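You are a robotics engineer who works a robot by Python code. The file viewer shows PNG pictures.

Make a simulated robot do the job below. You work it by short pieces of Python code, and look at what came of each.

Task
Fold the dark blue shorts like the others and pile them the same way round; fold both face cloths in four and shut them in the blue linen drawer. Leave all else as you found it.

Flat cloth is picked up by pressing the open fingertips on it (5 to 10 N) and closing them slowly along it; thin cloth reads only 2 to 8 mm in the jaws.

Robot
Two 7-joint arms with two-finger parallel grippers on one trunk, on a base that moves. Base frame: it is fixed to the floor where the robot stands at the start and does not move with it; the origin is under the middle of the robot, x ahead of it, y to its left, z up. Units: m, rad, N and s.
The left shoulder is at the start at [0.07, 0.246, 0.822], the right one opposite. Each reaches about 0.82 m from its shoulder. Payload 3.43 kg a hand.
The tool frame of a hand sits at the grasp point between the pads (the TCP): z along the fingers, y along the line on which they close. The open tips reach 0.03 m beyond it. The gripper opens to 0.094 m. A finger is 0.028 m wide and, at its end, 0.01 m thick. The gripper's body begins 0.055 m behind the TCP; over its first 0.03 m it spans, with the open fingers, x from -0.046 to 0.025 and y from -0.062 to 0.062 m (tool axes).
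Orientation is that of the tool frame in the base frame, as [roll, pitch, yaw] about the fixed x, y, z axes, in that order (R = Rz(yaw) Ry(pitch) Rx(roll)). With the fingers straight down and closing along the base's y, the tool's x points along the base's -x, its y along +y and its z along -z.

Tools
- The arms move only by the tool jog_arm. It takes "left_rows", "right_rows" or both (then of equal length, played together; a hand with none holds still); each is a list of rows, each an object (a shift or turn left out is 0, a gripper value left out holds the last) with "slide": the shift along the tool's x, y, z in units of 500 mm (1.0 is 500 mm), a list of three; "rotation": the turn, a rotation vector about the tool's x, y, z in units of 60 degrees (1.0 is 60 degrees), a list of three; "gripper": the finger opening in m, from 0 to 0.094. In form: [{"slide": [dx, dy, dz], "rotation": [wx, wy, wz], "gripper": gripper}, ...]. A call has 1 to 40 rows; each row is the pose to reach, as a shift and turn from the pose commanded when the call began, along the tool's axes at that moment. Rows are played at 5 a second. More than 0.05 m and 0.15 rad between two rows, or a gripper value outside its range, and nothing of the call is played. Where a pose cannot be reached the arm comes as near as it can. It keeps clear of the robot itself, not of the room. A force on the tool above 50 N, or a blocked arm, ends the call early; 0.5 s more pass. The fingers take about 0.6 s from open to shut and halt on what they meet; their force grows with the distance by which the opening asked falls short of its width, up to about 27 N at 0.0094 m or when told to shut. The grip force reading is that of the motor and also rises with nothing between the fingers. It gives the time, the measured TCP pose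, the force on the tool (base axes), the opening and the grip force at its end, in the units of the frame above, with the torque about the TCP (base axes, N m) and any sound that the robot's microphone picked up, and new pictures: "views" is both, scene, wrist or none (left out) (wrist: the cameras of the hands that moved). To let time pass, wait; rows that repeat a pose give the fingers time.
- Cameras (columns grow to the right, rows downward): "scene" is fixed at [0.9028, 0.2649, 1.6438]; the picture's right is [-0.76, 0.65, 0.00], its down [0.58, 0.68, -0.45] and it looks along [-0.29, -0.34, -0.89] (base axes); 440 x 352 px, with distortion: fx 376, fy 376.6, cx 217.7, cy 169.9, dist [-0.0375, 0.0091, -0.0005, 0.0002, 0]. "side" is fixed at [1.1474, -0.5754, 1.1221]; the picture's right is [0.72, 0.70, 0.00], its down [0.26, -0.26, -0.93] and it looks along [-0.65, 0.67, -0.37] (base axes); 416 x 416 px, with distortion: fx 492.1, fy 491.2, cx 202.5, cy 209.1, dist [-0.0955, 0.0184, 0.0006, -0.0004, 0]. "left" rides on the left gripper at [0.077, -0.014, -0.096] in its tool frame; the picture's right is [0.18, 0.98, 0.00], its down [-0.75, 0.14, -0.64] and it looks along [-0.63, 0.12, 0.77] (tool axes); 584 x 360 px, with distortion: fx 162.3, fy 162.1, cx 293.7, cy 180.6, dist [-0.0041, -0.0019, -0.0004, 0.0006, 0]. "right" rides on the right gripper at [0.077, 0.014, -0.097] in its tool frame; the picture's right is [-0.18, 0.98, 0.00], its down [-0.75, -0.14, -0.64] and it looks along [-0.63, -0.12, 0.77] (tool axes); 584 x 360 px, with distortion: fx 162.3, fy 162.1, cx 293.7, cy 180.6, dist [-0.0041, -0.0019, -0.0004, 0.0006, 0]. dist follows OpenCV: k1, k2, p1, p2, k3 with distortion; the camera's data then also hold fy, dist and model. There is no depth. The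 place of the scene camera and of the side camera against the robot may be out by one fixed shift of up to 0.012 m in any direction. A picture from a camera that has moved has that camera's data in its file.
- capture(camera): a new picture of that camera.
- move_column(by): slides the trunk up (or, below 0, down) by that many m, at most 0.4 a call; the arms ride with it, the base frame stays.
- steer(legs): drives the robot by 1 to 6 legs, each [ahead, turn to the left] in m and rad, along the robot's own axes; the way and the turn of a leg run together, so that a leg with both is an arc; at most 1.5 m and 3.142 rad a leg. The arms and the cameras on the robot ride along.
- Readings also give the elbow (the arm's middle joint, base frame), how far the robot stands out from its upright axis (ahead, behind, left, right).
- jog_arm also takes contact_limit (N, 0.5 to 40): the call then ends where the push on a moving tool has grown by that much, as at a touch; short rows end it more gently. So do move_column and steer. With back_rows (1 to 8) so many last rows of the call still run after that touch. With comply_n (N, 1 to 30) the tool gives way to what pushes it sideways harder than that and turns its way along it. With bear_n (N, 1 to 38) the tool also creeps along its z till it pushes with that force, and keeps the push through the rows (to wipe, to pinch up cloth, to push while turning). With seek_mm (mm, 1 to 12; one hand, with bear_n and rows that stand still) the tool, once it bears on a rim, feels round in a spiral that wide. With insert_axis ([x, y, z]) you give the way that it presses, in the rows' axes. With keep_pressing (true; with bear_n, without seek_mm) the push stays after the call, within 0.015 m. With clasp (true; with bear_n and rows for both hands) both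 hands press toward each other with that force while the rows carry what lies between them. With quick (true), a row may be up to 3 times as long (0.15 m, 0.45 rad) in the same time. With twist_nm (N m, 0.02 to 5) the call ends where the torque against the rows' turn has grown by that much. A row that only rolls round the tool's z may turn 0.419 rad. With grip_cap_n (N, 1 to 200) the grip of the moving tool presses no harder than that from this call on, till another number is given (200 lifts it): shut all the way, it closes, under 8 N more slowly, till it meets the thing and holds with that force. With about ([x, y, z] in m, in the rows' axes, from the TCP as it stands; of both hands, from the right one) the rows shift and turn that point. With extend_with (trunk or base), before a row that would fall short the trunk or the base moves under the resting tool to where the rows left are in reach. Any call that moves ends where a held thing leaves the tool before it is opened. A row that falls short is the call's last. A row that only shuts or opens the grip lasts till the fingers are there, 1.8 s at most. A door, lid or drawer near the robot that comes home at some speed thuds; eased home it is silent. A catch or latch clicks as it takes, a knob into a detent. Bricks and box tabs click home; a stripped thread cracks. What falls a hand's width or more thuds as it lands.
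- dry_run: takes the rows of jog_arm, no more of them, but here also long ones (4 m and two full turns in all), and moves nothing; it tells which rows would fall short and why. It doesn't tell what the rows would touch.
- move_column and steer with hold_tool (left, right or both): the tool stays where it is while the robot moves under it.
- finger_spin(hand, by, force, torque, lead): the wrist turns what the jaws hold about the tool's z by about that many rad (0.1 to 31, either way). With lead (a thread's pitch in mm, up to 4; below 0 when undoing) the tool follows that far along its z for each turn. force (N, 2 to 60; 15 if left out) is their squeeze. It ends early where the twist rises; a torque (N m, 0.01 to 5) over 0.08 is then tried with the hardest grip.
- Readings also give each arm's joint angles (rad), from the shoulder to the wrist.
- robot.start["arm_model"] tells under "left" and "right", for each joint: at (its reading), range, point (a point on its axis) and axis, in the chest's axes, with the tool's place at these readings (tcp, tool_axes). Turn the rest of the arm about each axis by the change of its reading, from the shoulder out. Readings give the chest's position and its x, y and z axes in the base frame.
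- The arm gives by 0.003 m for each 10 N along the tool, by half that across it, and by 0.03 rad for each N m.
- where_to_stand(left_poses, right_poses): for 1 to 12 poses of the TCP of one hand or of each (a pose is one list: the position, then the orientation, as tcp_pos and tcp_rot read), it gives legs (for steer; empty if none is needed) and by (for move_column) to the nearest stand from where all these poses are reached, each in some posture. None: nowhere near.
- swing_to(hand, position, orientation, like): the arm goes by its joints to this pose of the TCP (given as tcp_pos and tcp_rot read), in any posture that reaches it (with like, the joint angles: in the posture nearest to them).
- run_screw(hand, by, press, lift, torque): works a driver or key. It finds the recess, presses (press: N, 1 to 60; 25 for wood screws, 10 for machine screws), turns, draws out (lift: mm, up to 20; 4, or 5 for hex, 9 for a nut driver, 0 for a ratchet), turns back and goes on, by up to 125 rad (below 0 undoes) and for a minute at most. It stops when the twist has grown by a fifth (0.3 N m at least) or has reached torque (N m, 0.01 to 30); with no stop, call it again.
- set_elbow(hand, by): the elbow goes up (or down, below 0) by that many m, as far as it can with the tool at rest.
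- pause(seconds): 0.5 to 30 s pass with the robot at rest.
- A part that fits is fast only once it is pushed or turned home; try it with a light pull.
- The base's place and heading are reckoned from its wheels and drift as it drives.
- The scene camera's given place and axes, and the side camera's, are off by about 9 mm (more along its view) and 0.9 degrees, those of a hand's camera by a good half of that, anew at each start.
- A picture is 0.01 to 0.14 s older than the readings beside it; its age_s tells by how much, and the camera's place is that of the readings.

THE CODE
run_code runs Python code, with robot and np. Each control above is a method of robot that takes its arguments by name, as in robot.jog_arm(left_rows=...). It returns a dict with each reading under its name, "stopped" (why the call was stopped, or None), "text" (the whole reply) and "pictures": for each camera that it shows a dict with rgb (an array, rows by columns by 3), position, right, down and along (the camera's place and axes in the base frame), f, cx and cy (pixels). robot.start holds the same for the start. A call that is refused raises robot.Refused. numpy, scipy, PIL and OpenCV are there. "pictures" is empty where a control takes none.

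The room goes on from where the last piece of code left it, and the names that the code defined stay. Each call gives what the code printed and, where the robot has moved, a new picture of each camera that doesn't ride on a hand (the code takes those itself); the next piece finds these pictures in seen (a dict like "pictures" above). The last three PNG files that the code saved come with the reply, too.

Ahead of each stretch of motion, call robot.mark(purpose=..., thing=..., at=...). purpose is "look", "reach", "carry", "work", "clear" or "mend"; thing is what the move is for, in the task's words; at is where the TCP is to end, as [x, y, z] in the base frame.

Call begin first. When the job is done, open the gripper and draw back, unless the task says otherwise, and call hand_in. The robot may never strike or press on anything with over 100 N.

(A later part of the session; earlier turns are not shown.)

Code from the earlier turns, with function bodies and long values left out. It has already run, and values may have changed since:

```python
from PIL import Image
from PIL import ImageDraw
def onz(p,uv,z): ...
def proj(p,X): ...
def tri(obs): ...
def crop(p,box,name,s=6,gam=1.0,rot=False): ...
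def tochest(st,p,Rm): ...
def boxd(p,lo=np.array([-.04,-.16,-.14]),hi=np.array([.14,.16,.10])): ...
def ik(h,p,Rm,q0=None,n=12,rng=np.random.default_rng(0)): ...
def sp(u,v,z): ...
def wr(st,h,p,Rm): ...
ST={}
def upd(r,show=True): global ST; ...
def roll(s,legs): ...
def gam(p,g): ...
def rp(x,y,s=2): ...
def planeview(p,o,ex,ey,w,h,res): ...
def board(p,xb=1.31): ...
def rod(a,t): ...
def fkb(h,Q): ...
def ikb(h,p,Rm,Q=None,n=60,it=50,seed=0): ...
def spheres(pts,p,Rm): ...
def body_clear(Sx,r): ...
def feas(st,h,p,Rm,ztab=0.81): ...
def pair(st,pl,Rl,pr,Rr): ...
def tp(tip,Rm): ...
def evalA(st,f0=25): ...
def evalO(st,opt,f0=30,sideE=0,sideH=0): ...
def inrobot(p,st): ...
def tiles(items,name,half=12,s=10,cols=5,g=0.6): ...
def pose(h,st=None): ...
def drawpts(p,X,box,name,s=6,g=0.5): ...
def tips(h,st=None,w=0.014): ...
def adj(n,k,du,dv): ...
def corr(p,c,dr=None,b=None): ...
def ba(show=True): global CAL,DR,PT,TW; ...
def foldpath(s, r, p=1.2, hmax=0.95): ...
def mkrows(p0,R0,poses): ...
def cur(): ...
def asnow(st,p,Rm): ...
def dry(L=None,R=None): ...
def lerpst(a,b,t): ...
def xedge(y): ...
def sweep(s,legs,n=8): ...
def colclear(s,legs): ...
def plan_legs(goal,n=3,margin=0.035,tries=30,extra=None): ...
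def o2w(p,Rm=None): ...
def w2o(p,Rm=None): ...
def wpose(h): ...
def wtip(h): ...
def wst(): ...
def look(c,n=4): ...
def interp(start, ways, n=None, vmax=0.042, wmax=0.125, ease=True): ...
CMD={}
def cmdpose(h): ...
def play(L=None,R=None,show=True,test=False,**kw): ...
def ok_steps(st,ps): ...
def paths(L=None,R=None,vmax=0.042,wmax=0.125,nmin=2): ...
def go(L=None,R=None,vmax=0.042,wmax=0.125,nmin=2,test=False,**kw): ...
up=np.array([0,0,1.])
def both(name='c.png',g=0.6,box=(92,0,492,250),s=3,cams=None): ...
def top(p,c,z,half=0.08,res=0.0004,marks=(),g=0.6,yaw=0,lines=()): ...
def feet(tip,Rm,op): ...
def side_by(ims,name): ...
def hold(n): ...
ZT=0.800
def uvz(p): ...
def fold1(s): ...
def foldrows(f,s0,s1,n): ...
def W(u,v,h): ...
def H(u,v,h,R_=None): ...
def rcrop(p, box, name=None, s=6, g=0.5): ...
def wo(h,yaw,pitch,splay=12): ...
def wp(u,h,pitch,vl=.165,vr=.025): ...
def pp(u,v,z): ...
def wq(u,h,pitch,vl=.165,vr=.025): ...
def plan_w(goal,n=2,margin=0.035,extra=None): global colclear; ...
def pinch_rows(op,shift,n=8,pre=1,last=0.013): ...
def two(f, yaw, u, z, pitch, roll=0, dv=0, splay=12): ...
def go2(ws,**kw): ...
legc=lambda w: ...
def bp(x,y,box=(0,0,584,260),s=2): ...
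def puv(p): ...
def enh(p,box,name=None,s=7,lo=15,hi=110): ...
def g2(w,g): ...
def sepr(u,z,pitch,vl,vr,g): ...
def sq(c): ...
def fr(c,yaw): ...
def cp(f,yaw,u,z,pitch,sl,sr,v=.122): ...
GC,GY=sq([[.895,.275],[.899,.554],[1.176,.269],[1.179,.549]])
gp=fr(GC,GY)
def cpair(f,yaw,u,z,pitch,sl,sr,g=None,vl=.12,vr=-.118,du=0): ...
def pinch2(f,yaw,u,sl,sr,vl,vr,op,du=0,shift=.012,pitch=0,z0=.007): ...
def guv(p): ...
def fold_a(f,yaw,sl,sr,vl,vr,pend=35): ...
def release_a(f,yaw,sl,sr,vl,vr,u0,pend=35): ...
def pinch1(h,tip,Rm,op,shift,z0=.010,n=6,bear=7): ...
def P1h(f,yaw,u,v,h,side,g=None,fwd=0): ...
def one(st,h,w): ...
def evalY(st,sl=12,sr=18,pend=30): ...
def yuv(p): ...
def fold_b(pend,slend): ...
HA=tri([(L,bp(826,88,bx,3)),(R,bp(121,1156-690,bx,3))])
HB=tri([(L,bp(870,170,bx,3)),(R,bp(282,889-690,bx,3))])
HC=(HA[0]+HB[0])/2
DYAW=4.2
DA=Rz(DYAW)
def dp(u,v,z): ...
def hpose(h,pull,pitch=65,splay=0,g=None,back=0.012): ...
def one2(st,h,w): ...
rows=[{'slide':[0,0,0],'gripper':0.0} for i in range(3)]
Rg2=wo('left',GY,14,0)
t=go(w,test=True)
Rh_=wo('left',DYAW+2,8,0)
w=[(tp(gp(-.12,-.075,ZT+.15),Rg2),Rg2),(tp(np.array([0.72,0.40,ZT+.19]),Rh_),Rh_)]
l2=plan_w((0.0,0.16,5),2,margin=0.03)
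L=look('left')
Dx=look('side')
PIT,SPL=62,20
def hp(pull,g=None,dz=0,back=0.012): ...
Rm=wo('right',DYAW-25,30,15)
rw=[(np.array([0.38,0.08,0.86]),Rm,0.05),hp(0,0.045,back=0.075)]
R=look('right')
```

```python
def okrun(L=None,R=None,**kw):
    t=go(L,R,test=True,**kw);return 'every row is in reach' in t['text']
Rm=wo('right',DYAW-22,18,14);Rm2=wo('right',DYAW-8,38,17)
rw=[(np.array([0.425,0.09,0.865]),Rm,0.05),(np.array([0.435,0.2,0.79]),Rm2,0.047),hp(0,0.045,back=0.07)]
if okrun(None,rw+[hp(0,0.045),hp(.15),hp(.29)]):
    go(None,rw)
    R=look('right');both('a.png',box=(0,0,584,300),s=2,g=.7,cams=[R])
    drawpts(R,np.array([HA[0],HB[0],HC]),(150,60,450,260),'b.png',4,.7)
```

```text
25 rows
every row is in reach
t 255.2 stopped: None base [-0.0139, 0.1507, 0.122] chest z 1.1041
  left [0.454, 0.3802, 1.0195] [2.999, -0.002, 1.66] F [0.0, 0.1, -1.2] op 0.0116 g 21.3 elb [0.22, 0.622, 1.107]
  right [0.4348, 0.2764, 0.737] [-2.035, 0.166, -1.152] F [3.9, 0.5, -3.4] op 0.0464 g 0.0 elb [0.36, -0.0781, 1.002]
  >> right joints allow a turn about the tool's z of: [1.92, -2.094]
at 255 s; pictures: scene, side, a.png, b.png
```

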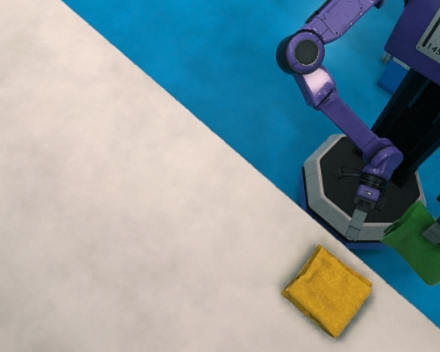

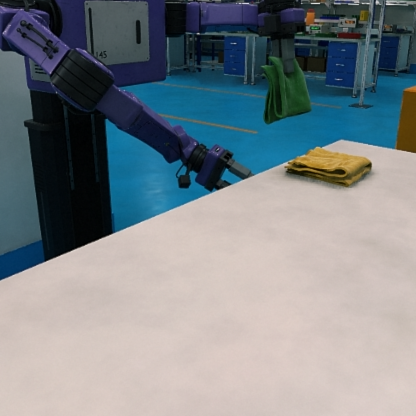

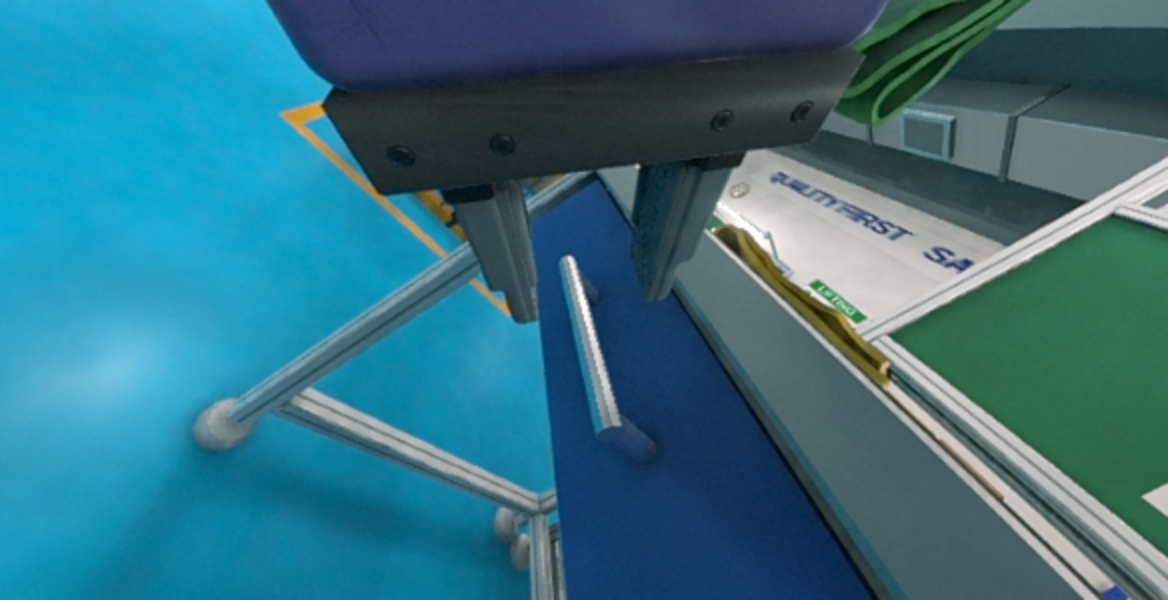

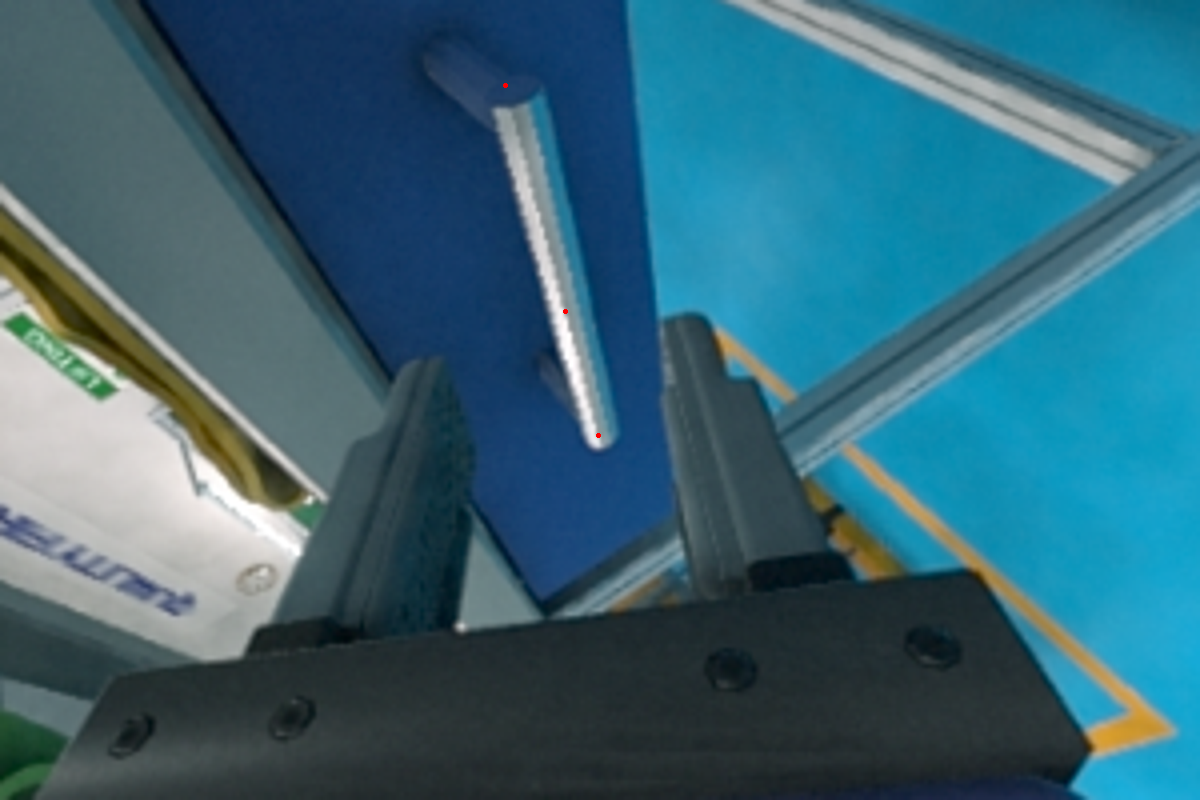

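```python
pb=onz(R,[[150+437/4-.5,60+55/4-.5],[150+515/4-.5,60+90/4-.5],[150+545/4-.5,60+362/4-.5]],HC[2]-.001);print(((pb-np.r_[HC[:2],0])@DA).round(3))
r=go(None,[hp(0,0.034,dz=-.001,back=0.012)],vmax=0.02,contact_limit=6)
if not r['stopped']:
    robot.mark(purpose='work',thing='blue linen drawer',at=[float(v) for v in w2o(hp(.27)[0])])
    upd(robot.jog_arm(right_rows=[{'gripper':0.0}]*2))
    R=look('right');both('a.png',box=(142,40,442,210),s=4,g=.7,cams=[R])
```

```text
[[ 0.042 -0.053  0.705]
 [-0.002 -0.061  0.705]
 [ 0.038  0.056  0.705]]
t 258.3 stopped: None base [-0.0139, 0.1507, 0.122] chest z 1.103
  left [0.454, 0.3804, 1.0196] [2.999, -0.002, 1.66] F [0.0, -0.4, -0.6] op 0.0116 g 21.8 elb [0.22, 0.622, 1.106]
  right [0.4806, 0.3007, 0.7105] [-2.033, 0.166, -1.152] F [3.4, -0.1, -3.6] op 0.0334 g 0.0 elb [0.362, -0.02, 1.029]
  >> right joints allow a turn about the tool's z of: [1.92, -4.538]
t 259.1 stopped: None base [-0.014, 0.1507, 0.122] chest z 1.103
  left [0.4536, 0.3804, 1.0197] [2.999, -0.002, 1.66] F [-0.2, 0.0, -0.8] op 0.0116 g 22.1 elb [0.22, 0.622, 1.106]
  right [0.4783, 0.3009, 0.7102] [-2.039, 0.161, -1.15] F [-0.3, -0.1, -3.5] op 0.012 g 27.5 elb [0.362, -0.019, 1.029]
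  >> right joints allow a turn about the tool's z of: [1.92, -4.538]
at 259 s; pictures: scene, side, a.png
```

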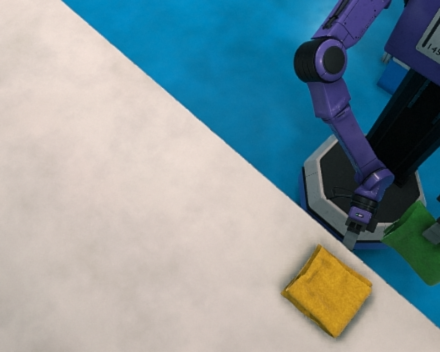

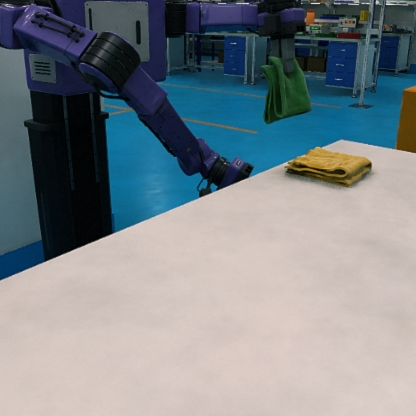

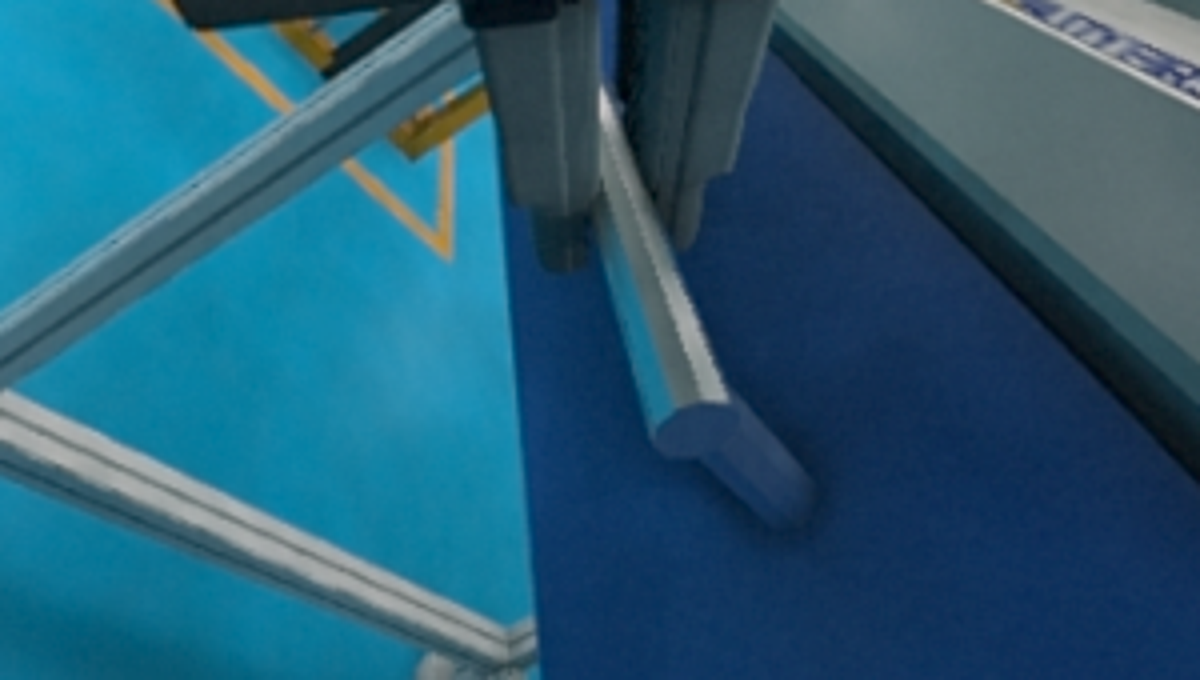

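```python
def slide(dist,n,**kw):
    p,Rm=o2w(*cmdpose('right'));t=np.arange(1,n+1)/n;t=t-0.6*np.sin(2*np.pi*t)/(2*np.pi)
    ps=[(p+DA[:,0]*dist*x,Rm) for x in t]
    if 'every row is in reach' not in play(None,ps,test=True)['text']: return None
    return play(None,ps,**kw)
PG=wpose('right')[0].copy()
r=slide(-0.18,16,comply_n=8)
print(((wpose('right')[0]-PG)@DA).round(4))
L=look('left');R=look('right');both('a.png',box=(0,0,584,300),s=2,g=.7)
```

```text
every row is in reach
t 262.9 stopped: None base [-0.0139, 0.1507, 0.122] chest z 1.103
  left [0.4551, 0.3802, 1.0191] [3.0, -0.002, 1.66] F [0.3, 0.3, -1.1] op 0.0116 g 21.9 elb [0.22, 0.622, 1.106]
  right [0.3071, 0.2809, 0.7102] [-2.031, 0.154, -1.161] F [13.2, -1.2, -3.2] op 0.0118 g 26.7 elb [0.337, -0.023, 0.965]
  >> right joints allow a turn about the tool's z of: [1.745, -4.712]
[-0.1724 -0.0013  0.    ]
at 263 s; pictures: scene, side, a.png
```

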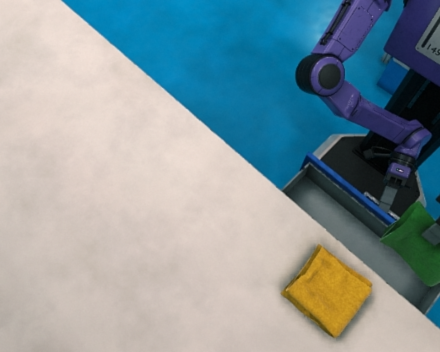

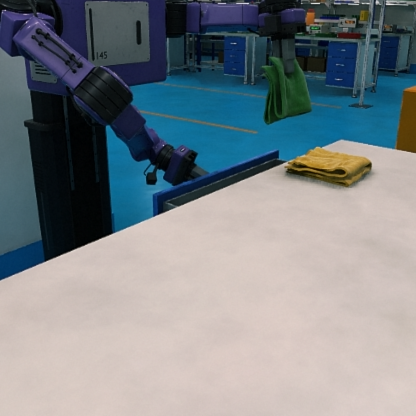

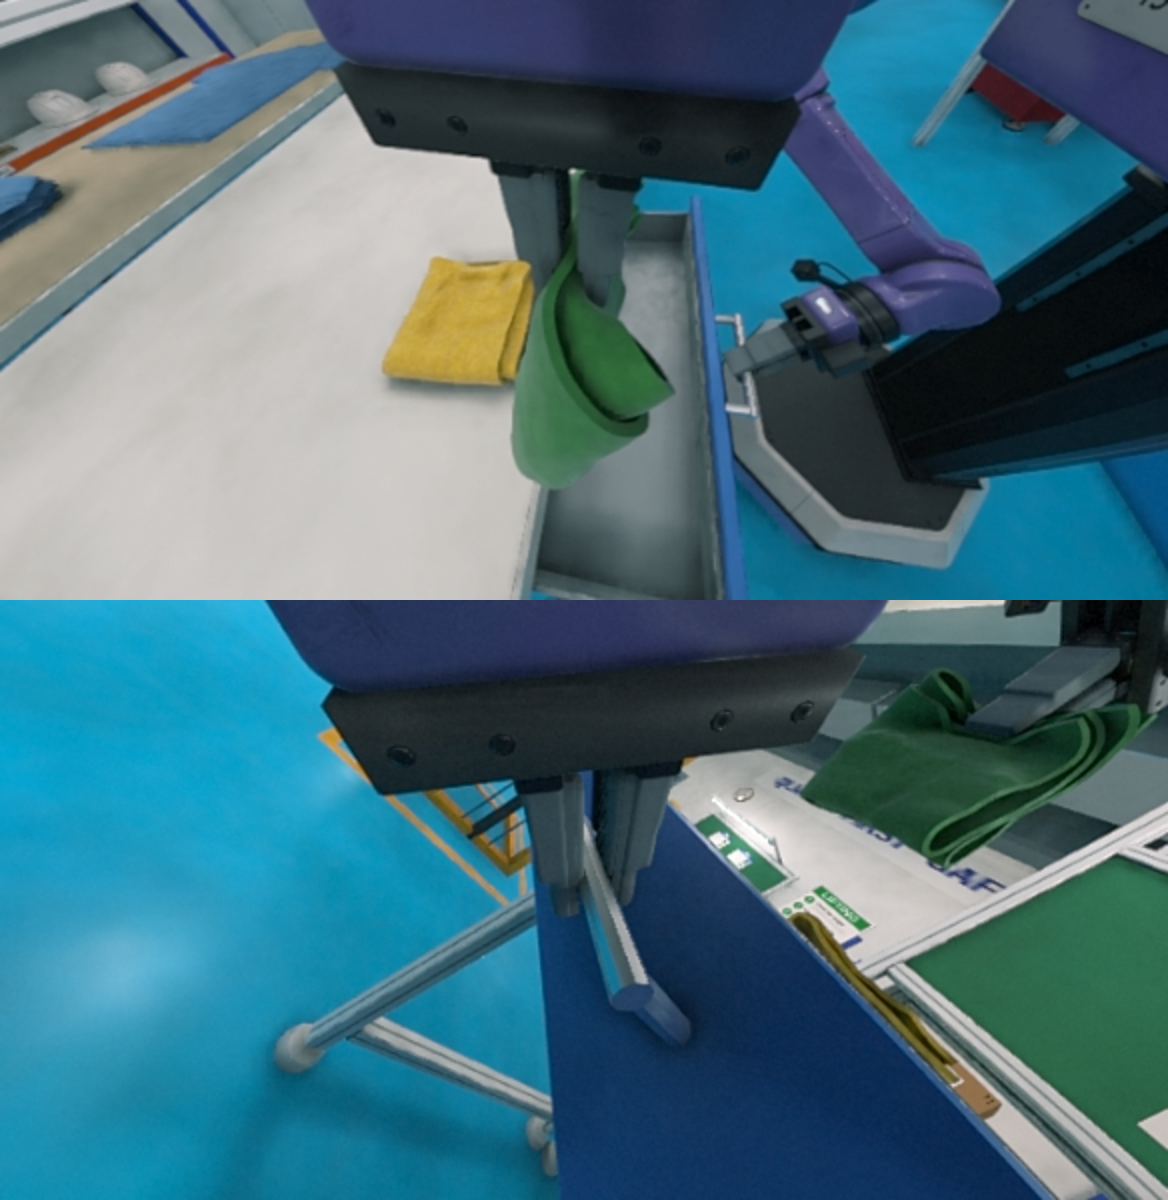

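```python
print(wtip('left'), wtip('right'), wpose('right')[0], PG)
```

```text
[0.47401536 0.37011794 0.98940028] [0.34261943 0.28759422 0.69703377] [0.31834718 0.27586783 0.7102    ] [0.49015104 0.28975573 0.7102    ]
at 263 s; pictures: none, as the robot has not moved
```

```python
S=look('scene');D=look('side');L=look('left');R=look('right')
def big(p,s,g=0.7):
    a=gam(p,g)['rgb'];return Image.fromarray(a).resize((int(a.shape[1]*s),int(a.shape[0]*s)),Image.BICUBIC)
big(S,3).save('a.png');big(D,2.5).save('b.png');both('c.png',box=(0,0,584,360),s=2)
print(L['position'],R['position'])
```

```text
[0.43362777 0.4513649  1.11810936] [0.25951406 0.16661188 0.72603475]
at 263 s; pictures: a.png, b.png, c.png
```

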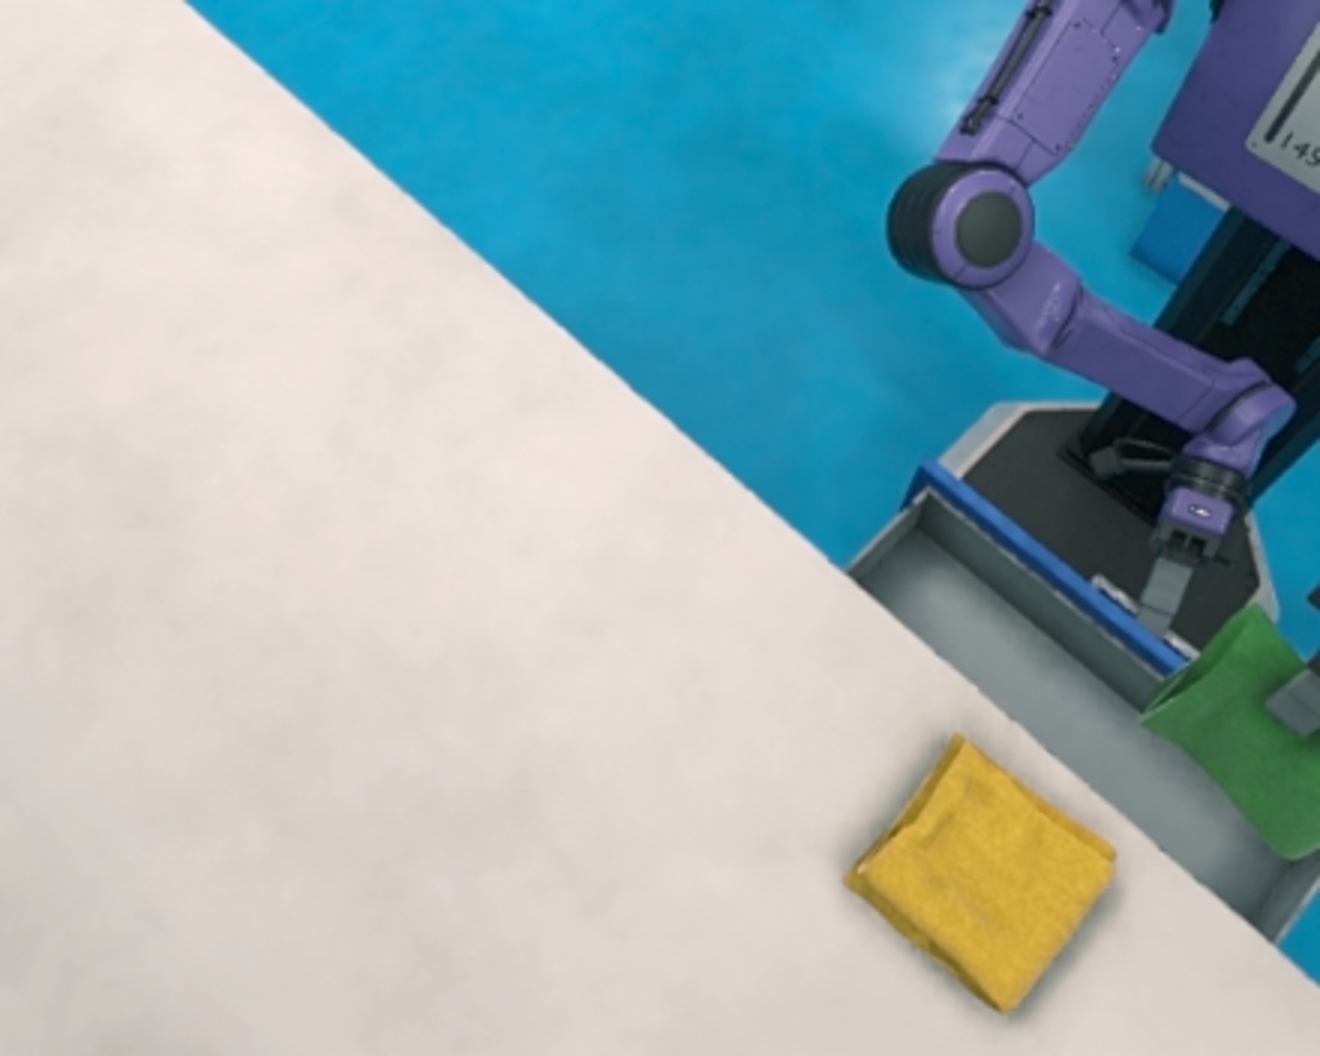

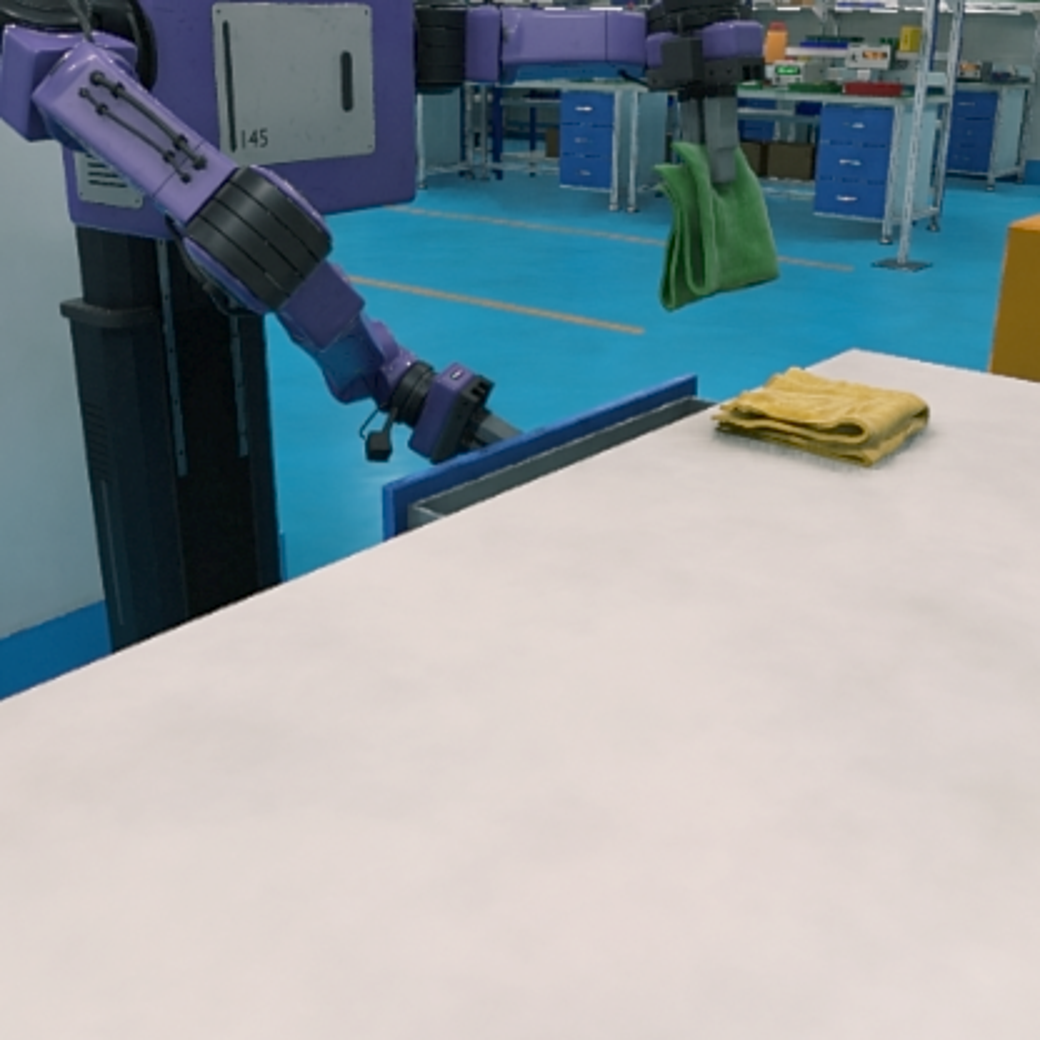

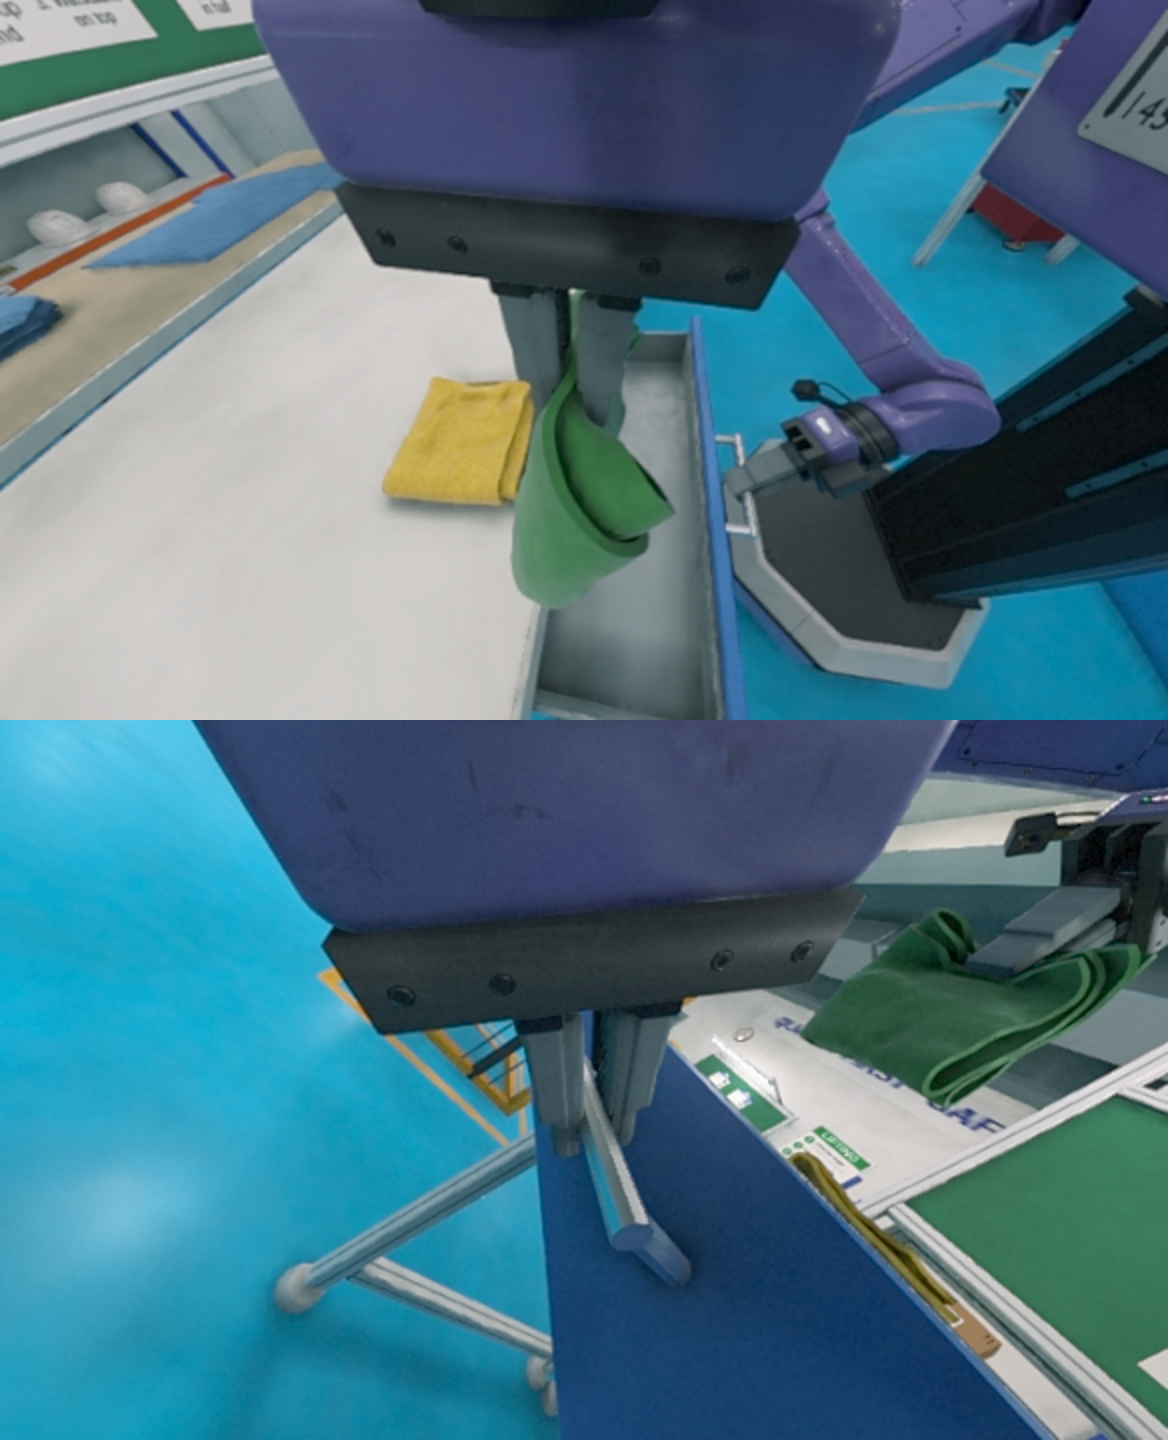

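```python
p0=wpose('right')[0]
robot.mark(purpose='work',thing='blue linen drawer',at=[float(x) for x in w2o(p0-DA[:,0]*0.10)[0]] if isinstance(w2o(p0),tuple) else [float(x) for x in w2o(p0-DA[:,0]*0.10)])
r=slide(-0.10,12,comply_n=8,contact_limit=12)
print('pull',(PG-wpose('right')[0])@DA)
S=look('scene');D=look('side');L=look('left');R=look('right')
big(S,3).save('a.png');big(D,2.5).save('b.png');both('c.png',box=(0,0,584,360),s=2)
```

```text
every row is in reach
t 267.7 stopped: None base [-0.0139, 0.1507, 0.122] chest z 1.103
  left [0.4552, 0.3803, 1.0191] [3.0, -0.002, 1.66] F [-0.3, -0.3, -0.9] op 0.0116 g 22.5 elb [0.22, 0.622, 1.106]
  right [0.2068, 0.2691, 0.7102] [-2.033, 0.155, -1.159] F [13.0, -1.4, -4.6] op 0.0118 g 26.5 elb [0.292, -0.021, 0.905]
  >> right joints allow a turn about the tool's z of: [1.745, -1.571]
pull [0.27334796 0.00209309 0.        ]
at 268 s; pictures: scene, side, a.png, b.png, c.png
```

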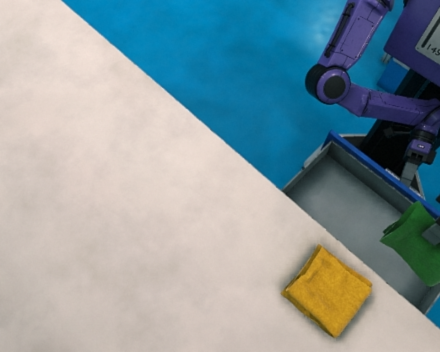

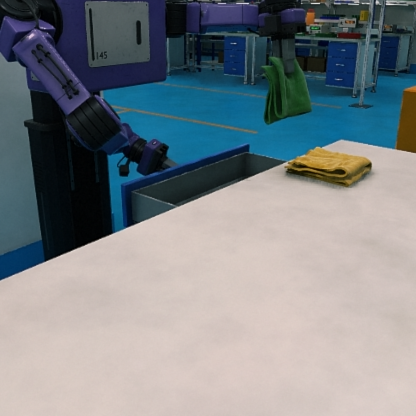

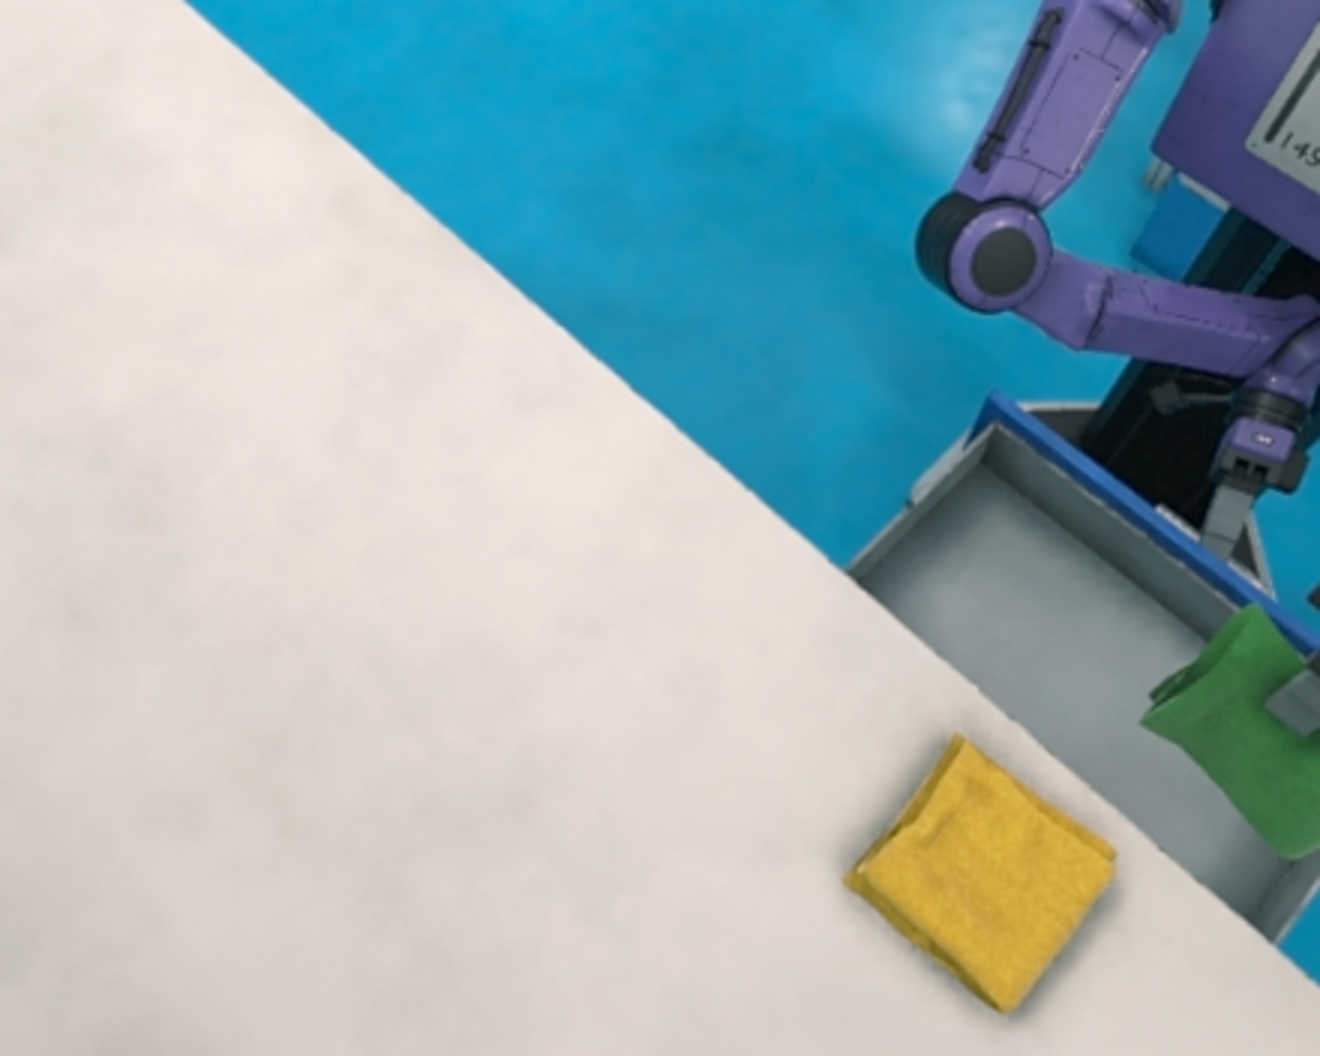

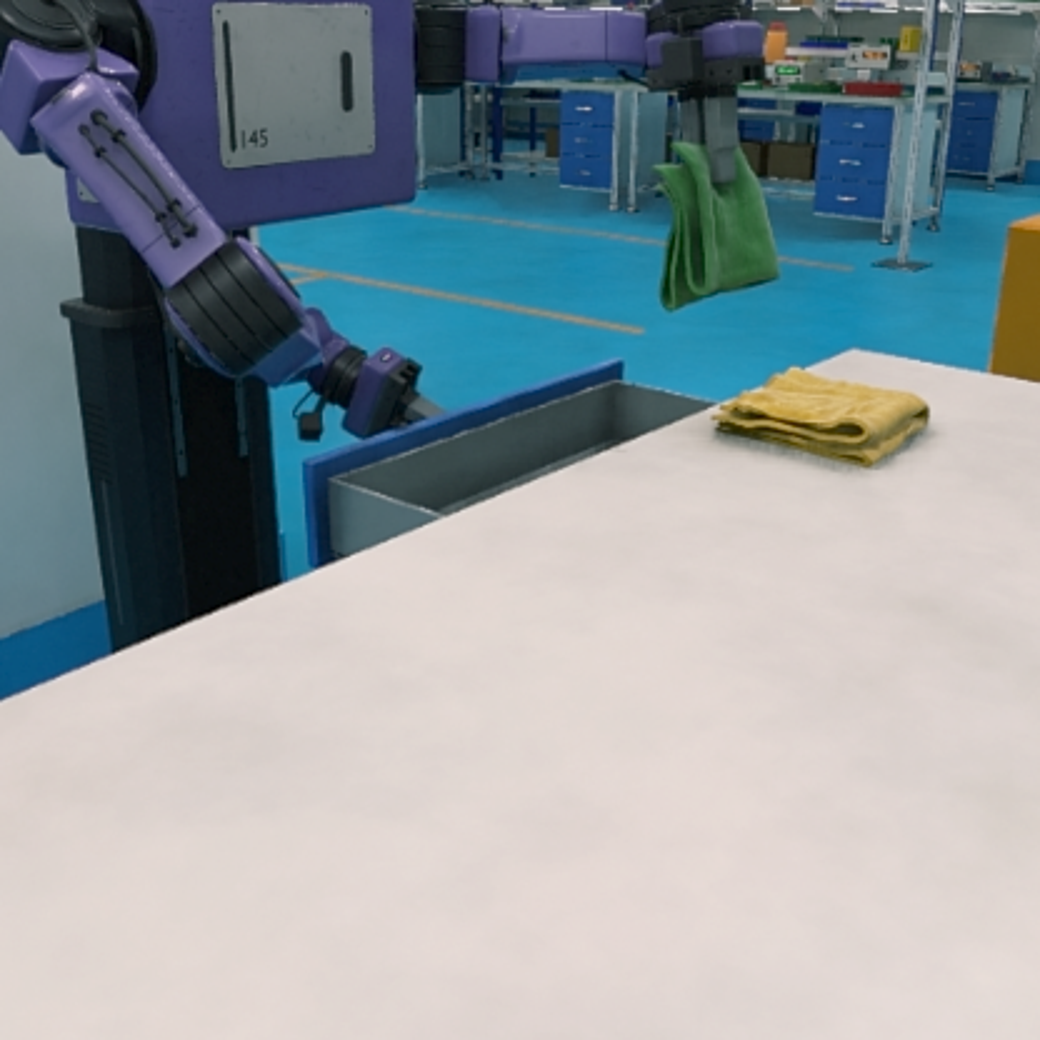

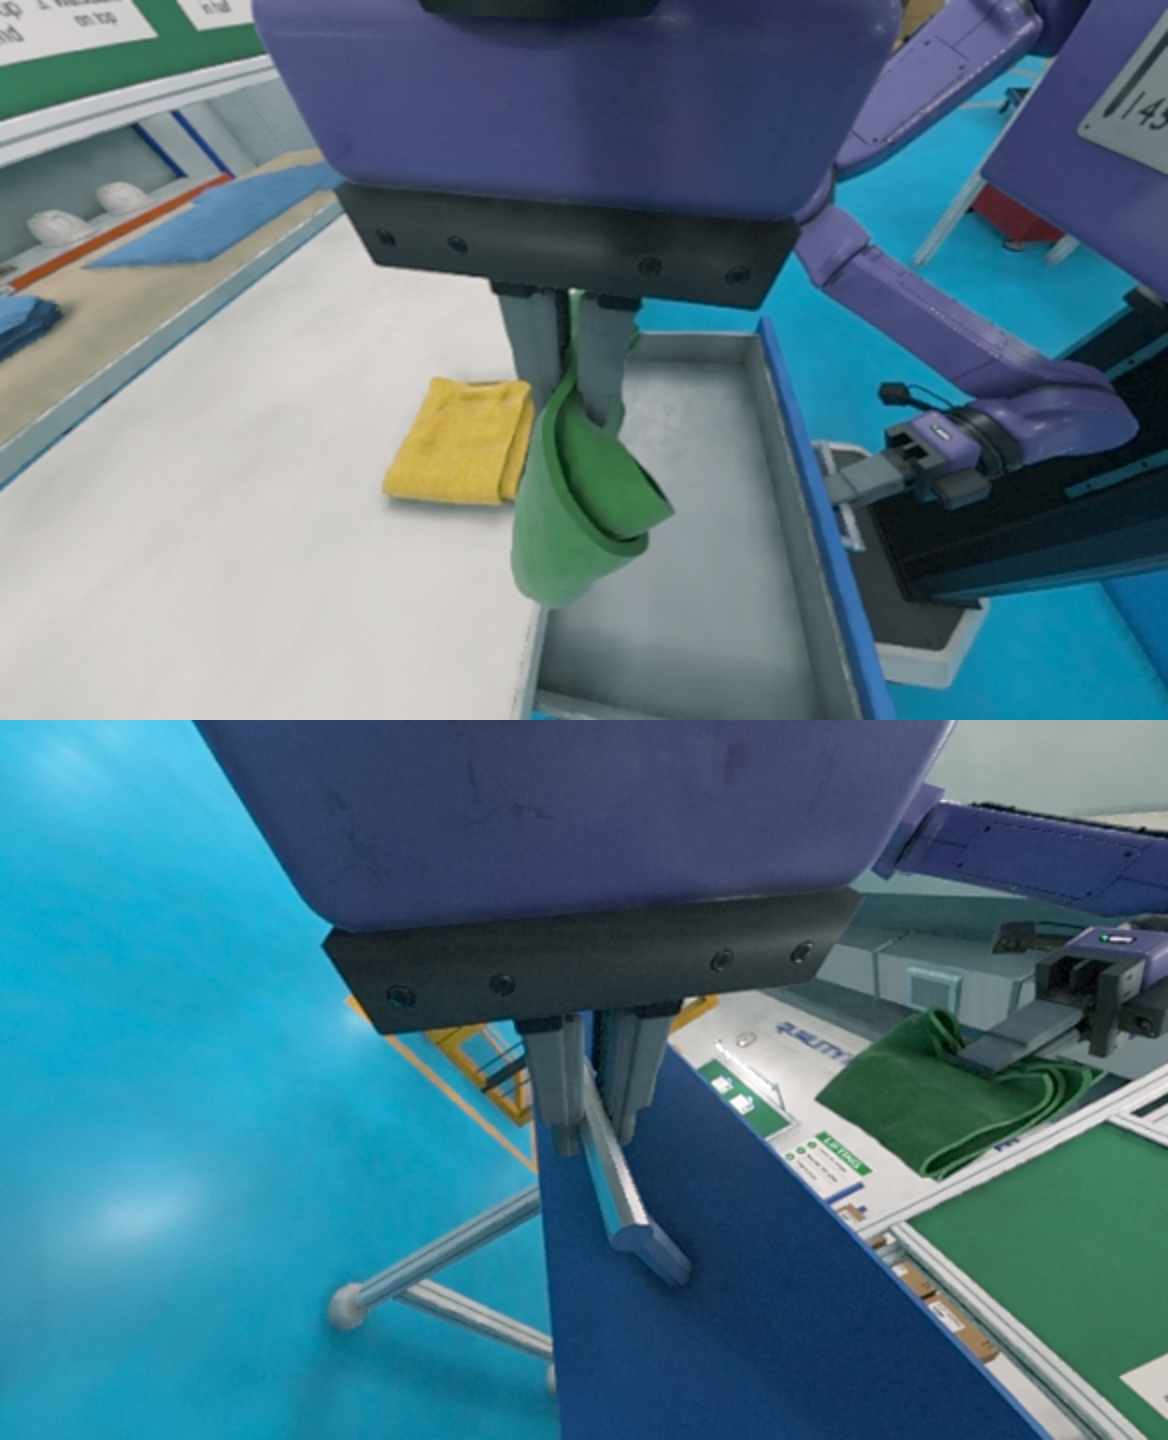

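```python
def px(x,y,s): return np.array([(x+.5)/s-.5,(y+.5)/s-.5])
def lp(x,y): return np.array([584-(x+.5)/2-.5,360-(y+.5)/2-.5])
def duv(X): return np.round(np.r_[((np.array(X)-HC)@DA)[:2],X[2]],4)
for name,obs in [('panel top R',[(S,px(993,393,3)),(D,px(304,461,2.5)),(L,lp(768,318))]),
 ('box top R',[(S,px(995,427,3)),(D,px(331,478,2.5)),(L,lp(756,337))]),
 ('floor R',[(S,px(983,461,3)),(L,lp(747,367))]),
 ('green bottom R',[(S,px(1141,720,3)),(D,px(670,310,2.5)),(R,lp(932,1178-720))]),
 ('green bottom L',[(S,px(1295,858,3)),(D,px(778,278,2.5)),(R,lp(818,1100-720))]),
 ]:
    X,e=tri(obs);print(name,X.round(4),duv(X),e)
print('tip',duv(wtip('left')))
print('table edge',[duv(np.array([0.554-0.0695*y,y,.8])) for y in(0.1,0.5)])
```

```text
panel top R [0.291  0.0399 0.7547] [-0.2296 -0.2382  0.7547] [array([ 0.5, -0.4]), array([0.6, 0.8]), array([0.1, 0.4])]
box top R [0.3038 0.061  0.7351] [-0.2153 -0.2182  0.7351] [array([ 0.6, -0.7]), array([1.3, 1.3]), array([-0.3,  0.7])]
floor R [0.3009 0.0647 0.6654] [-0.2179 -0.2142  0.6654] [array([-0.1,  0.3]), array([-0.3,  0.2])]
green bottom R [0.4899 0.3148 0.8811] [-0.0111  0.0213  0.8811] [array([ 1.6, -5.9]), array([ 4.2, -0.4]), array([ 3.7, -2.6])]
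green bottom L [0.504  0.4475 0.8946] [0.0127 0.1526 0.8946] [array([1.5, 0.3]), array([-0.5, -0.4]), array([ 0.1, -1.5])]
tip [-0.0228  0.0778  0.9894]
table edge [array([ 0.0302, -0.197 ,  0.8   ]), array([0.0318, 0.2039, 0.8   ])]
at 268 s; pictures: none, as the robot has not moved
```

```python
def lines(p,segs,s,g=0.7,rot=False,box=None):
    a=gam(p,g)['rgb'];im=Image.fromarray(a).resize((int(a.shape[1]*s),int(a.shape[0]*s)),Image.BICUBIC);d=ImageDraw.Draw(im)
    for A,B in segs:
        uv,z=proj(p,np.linspace(A,B,20));d.line([((u+.5)*s,(v+.5)*s) for (u,v),zz in zip(uv,z) if zz>0.02],fill='red')
    if box: im=im.crop([int(b*s) for b in box])
    return im.rotate(180) if rot else im
U0=-0.213;W=0.216;ZF=0.662;ZR=0.738
segs=[]
for z in(ZF,ZR):
    segs+=[(dp(U0,-W,z),dp(U0,W,z)),(dp(U0,-W,z),dp(0.03,-W,z)),(dp(U0,W,z),dp(0.03,W,z))]
segs+=[(dp(U0,v,ZF),dp(U0,v,ZR)) for v in(-W,W)]
segs+=[(dp(-0.23,-.238,.756),dp(-0.23,.238,.756)),(dp(.031,-.3,.8),dp(.031,.3,.8))]
lines(S,segs,6,box=(260,110,440,330)).save('a.png');lines(D,segs,6,box=(110,120,310,240)).save('b.png');lines(L,segs,4,rot=True,box=(120,0,360,230)).save('c.png')
```

```text
at 268 s; pictures: a.png, b.png, c.png
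```

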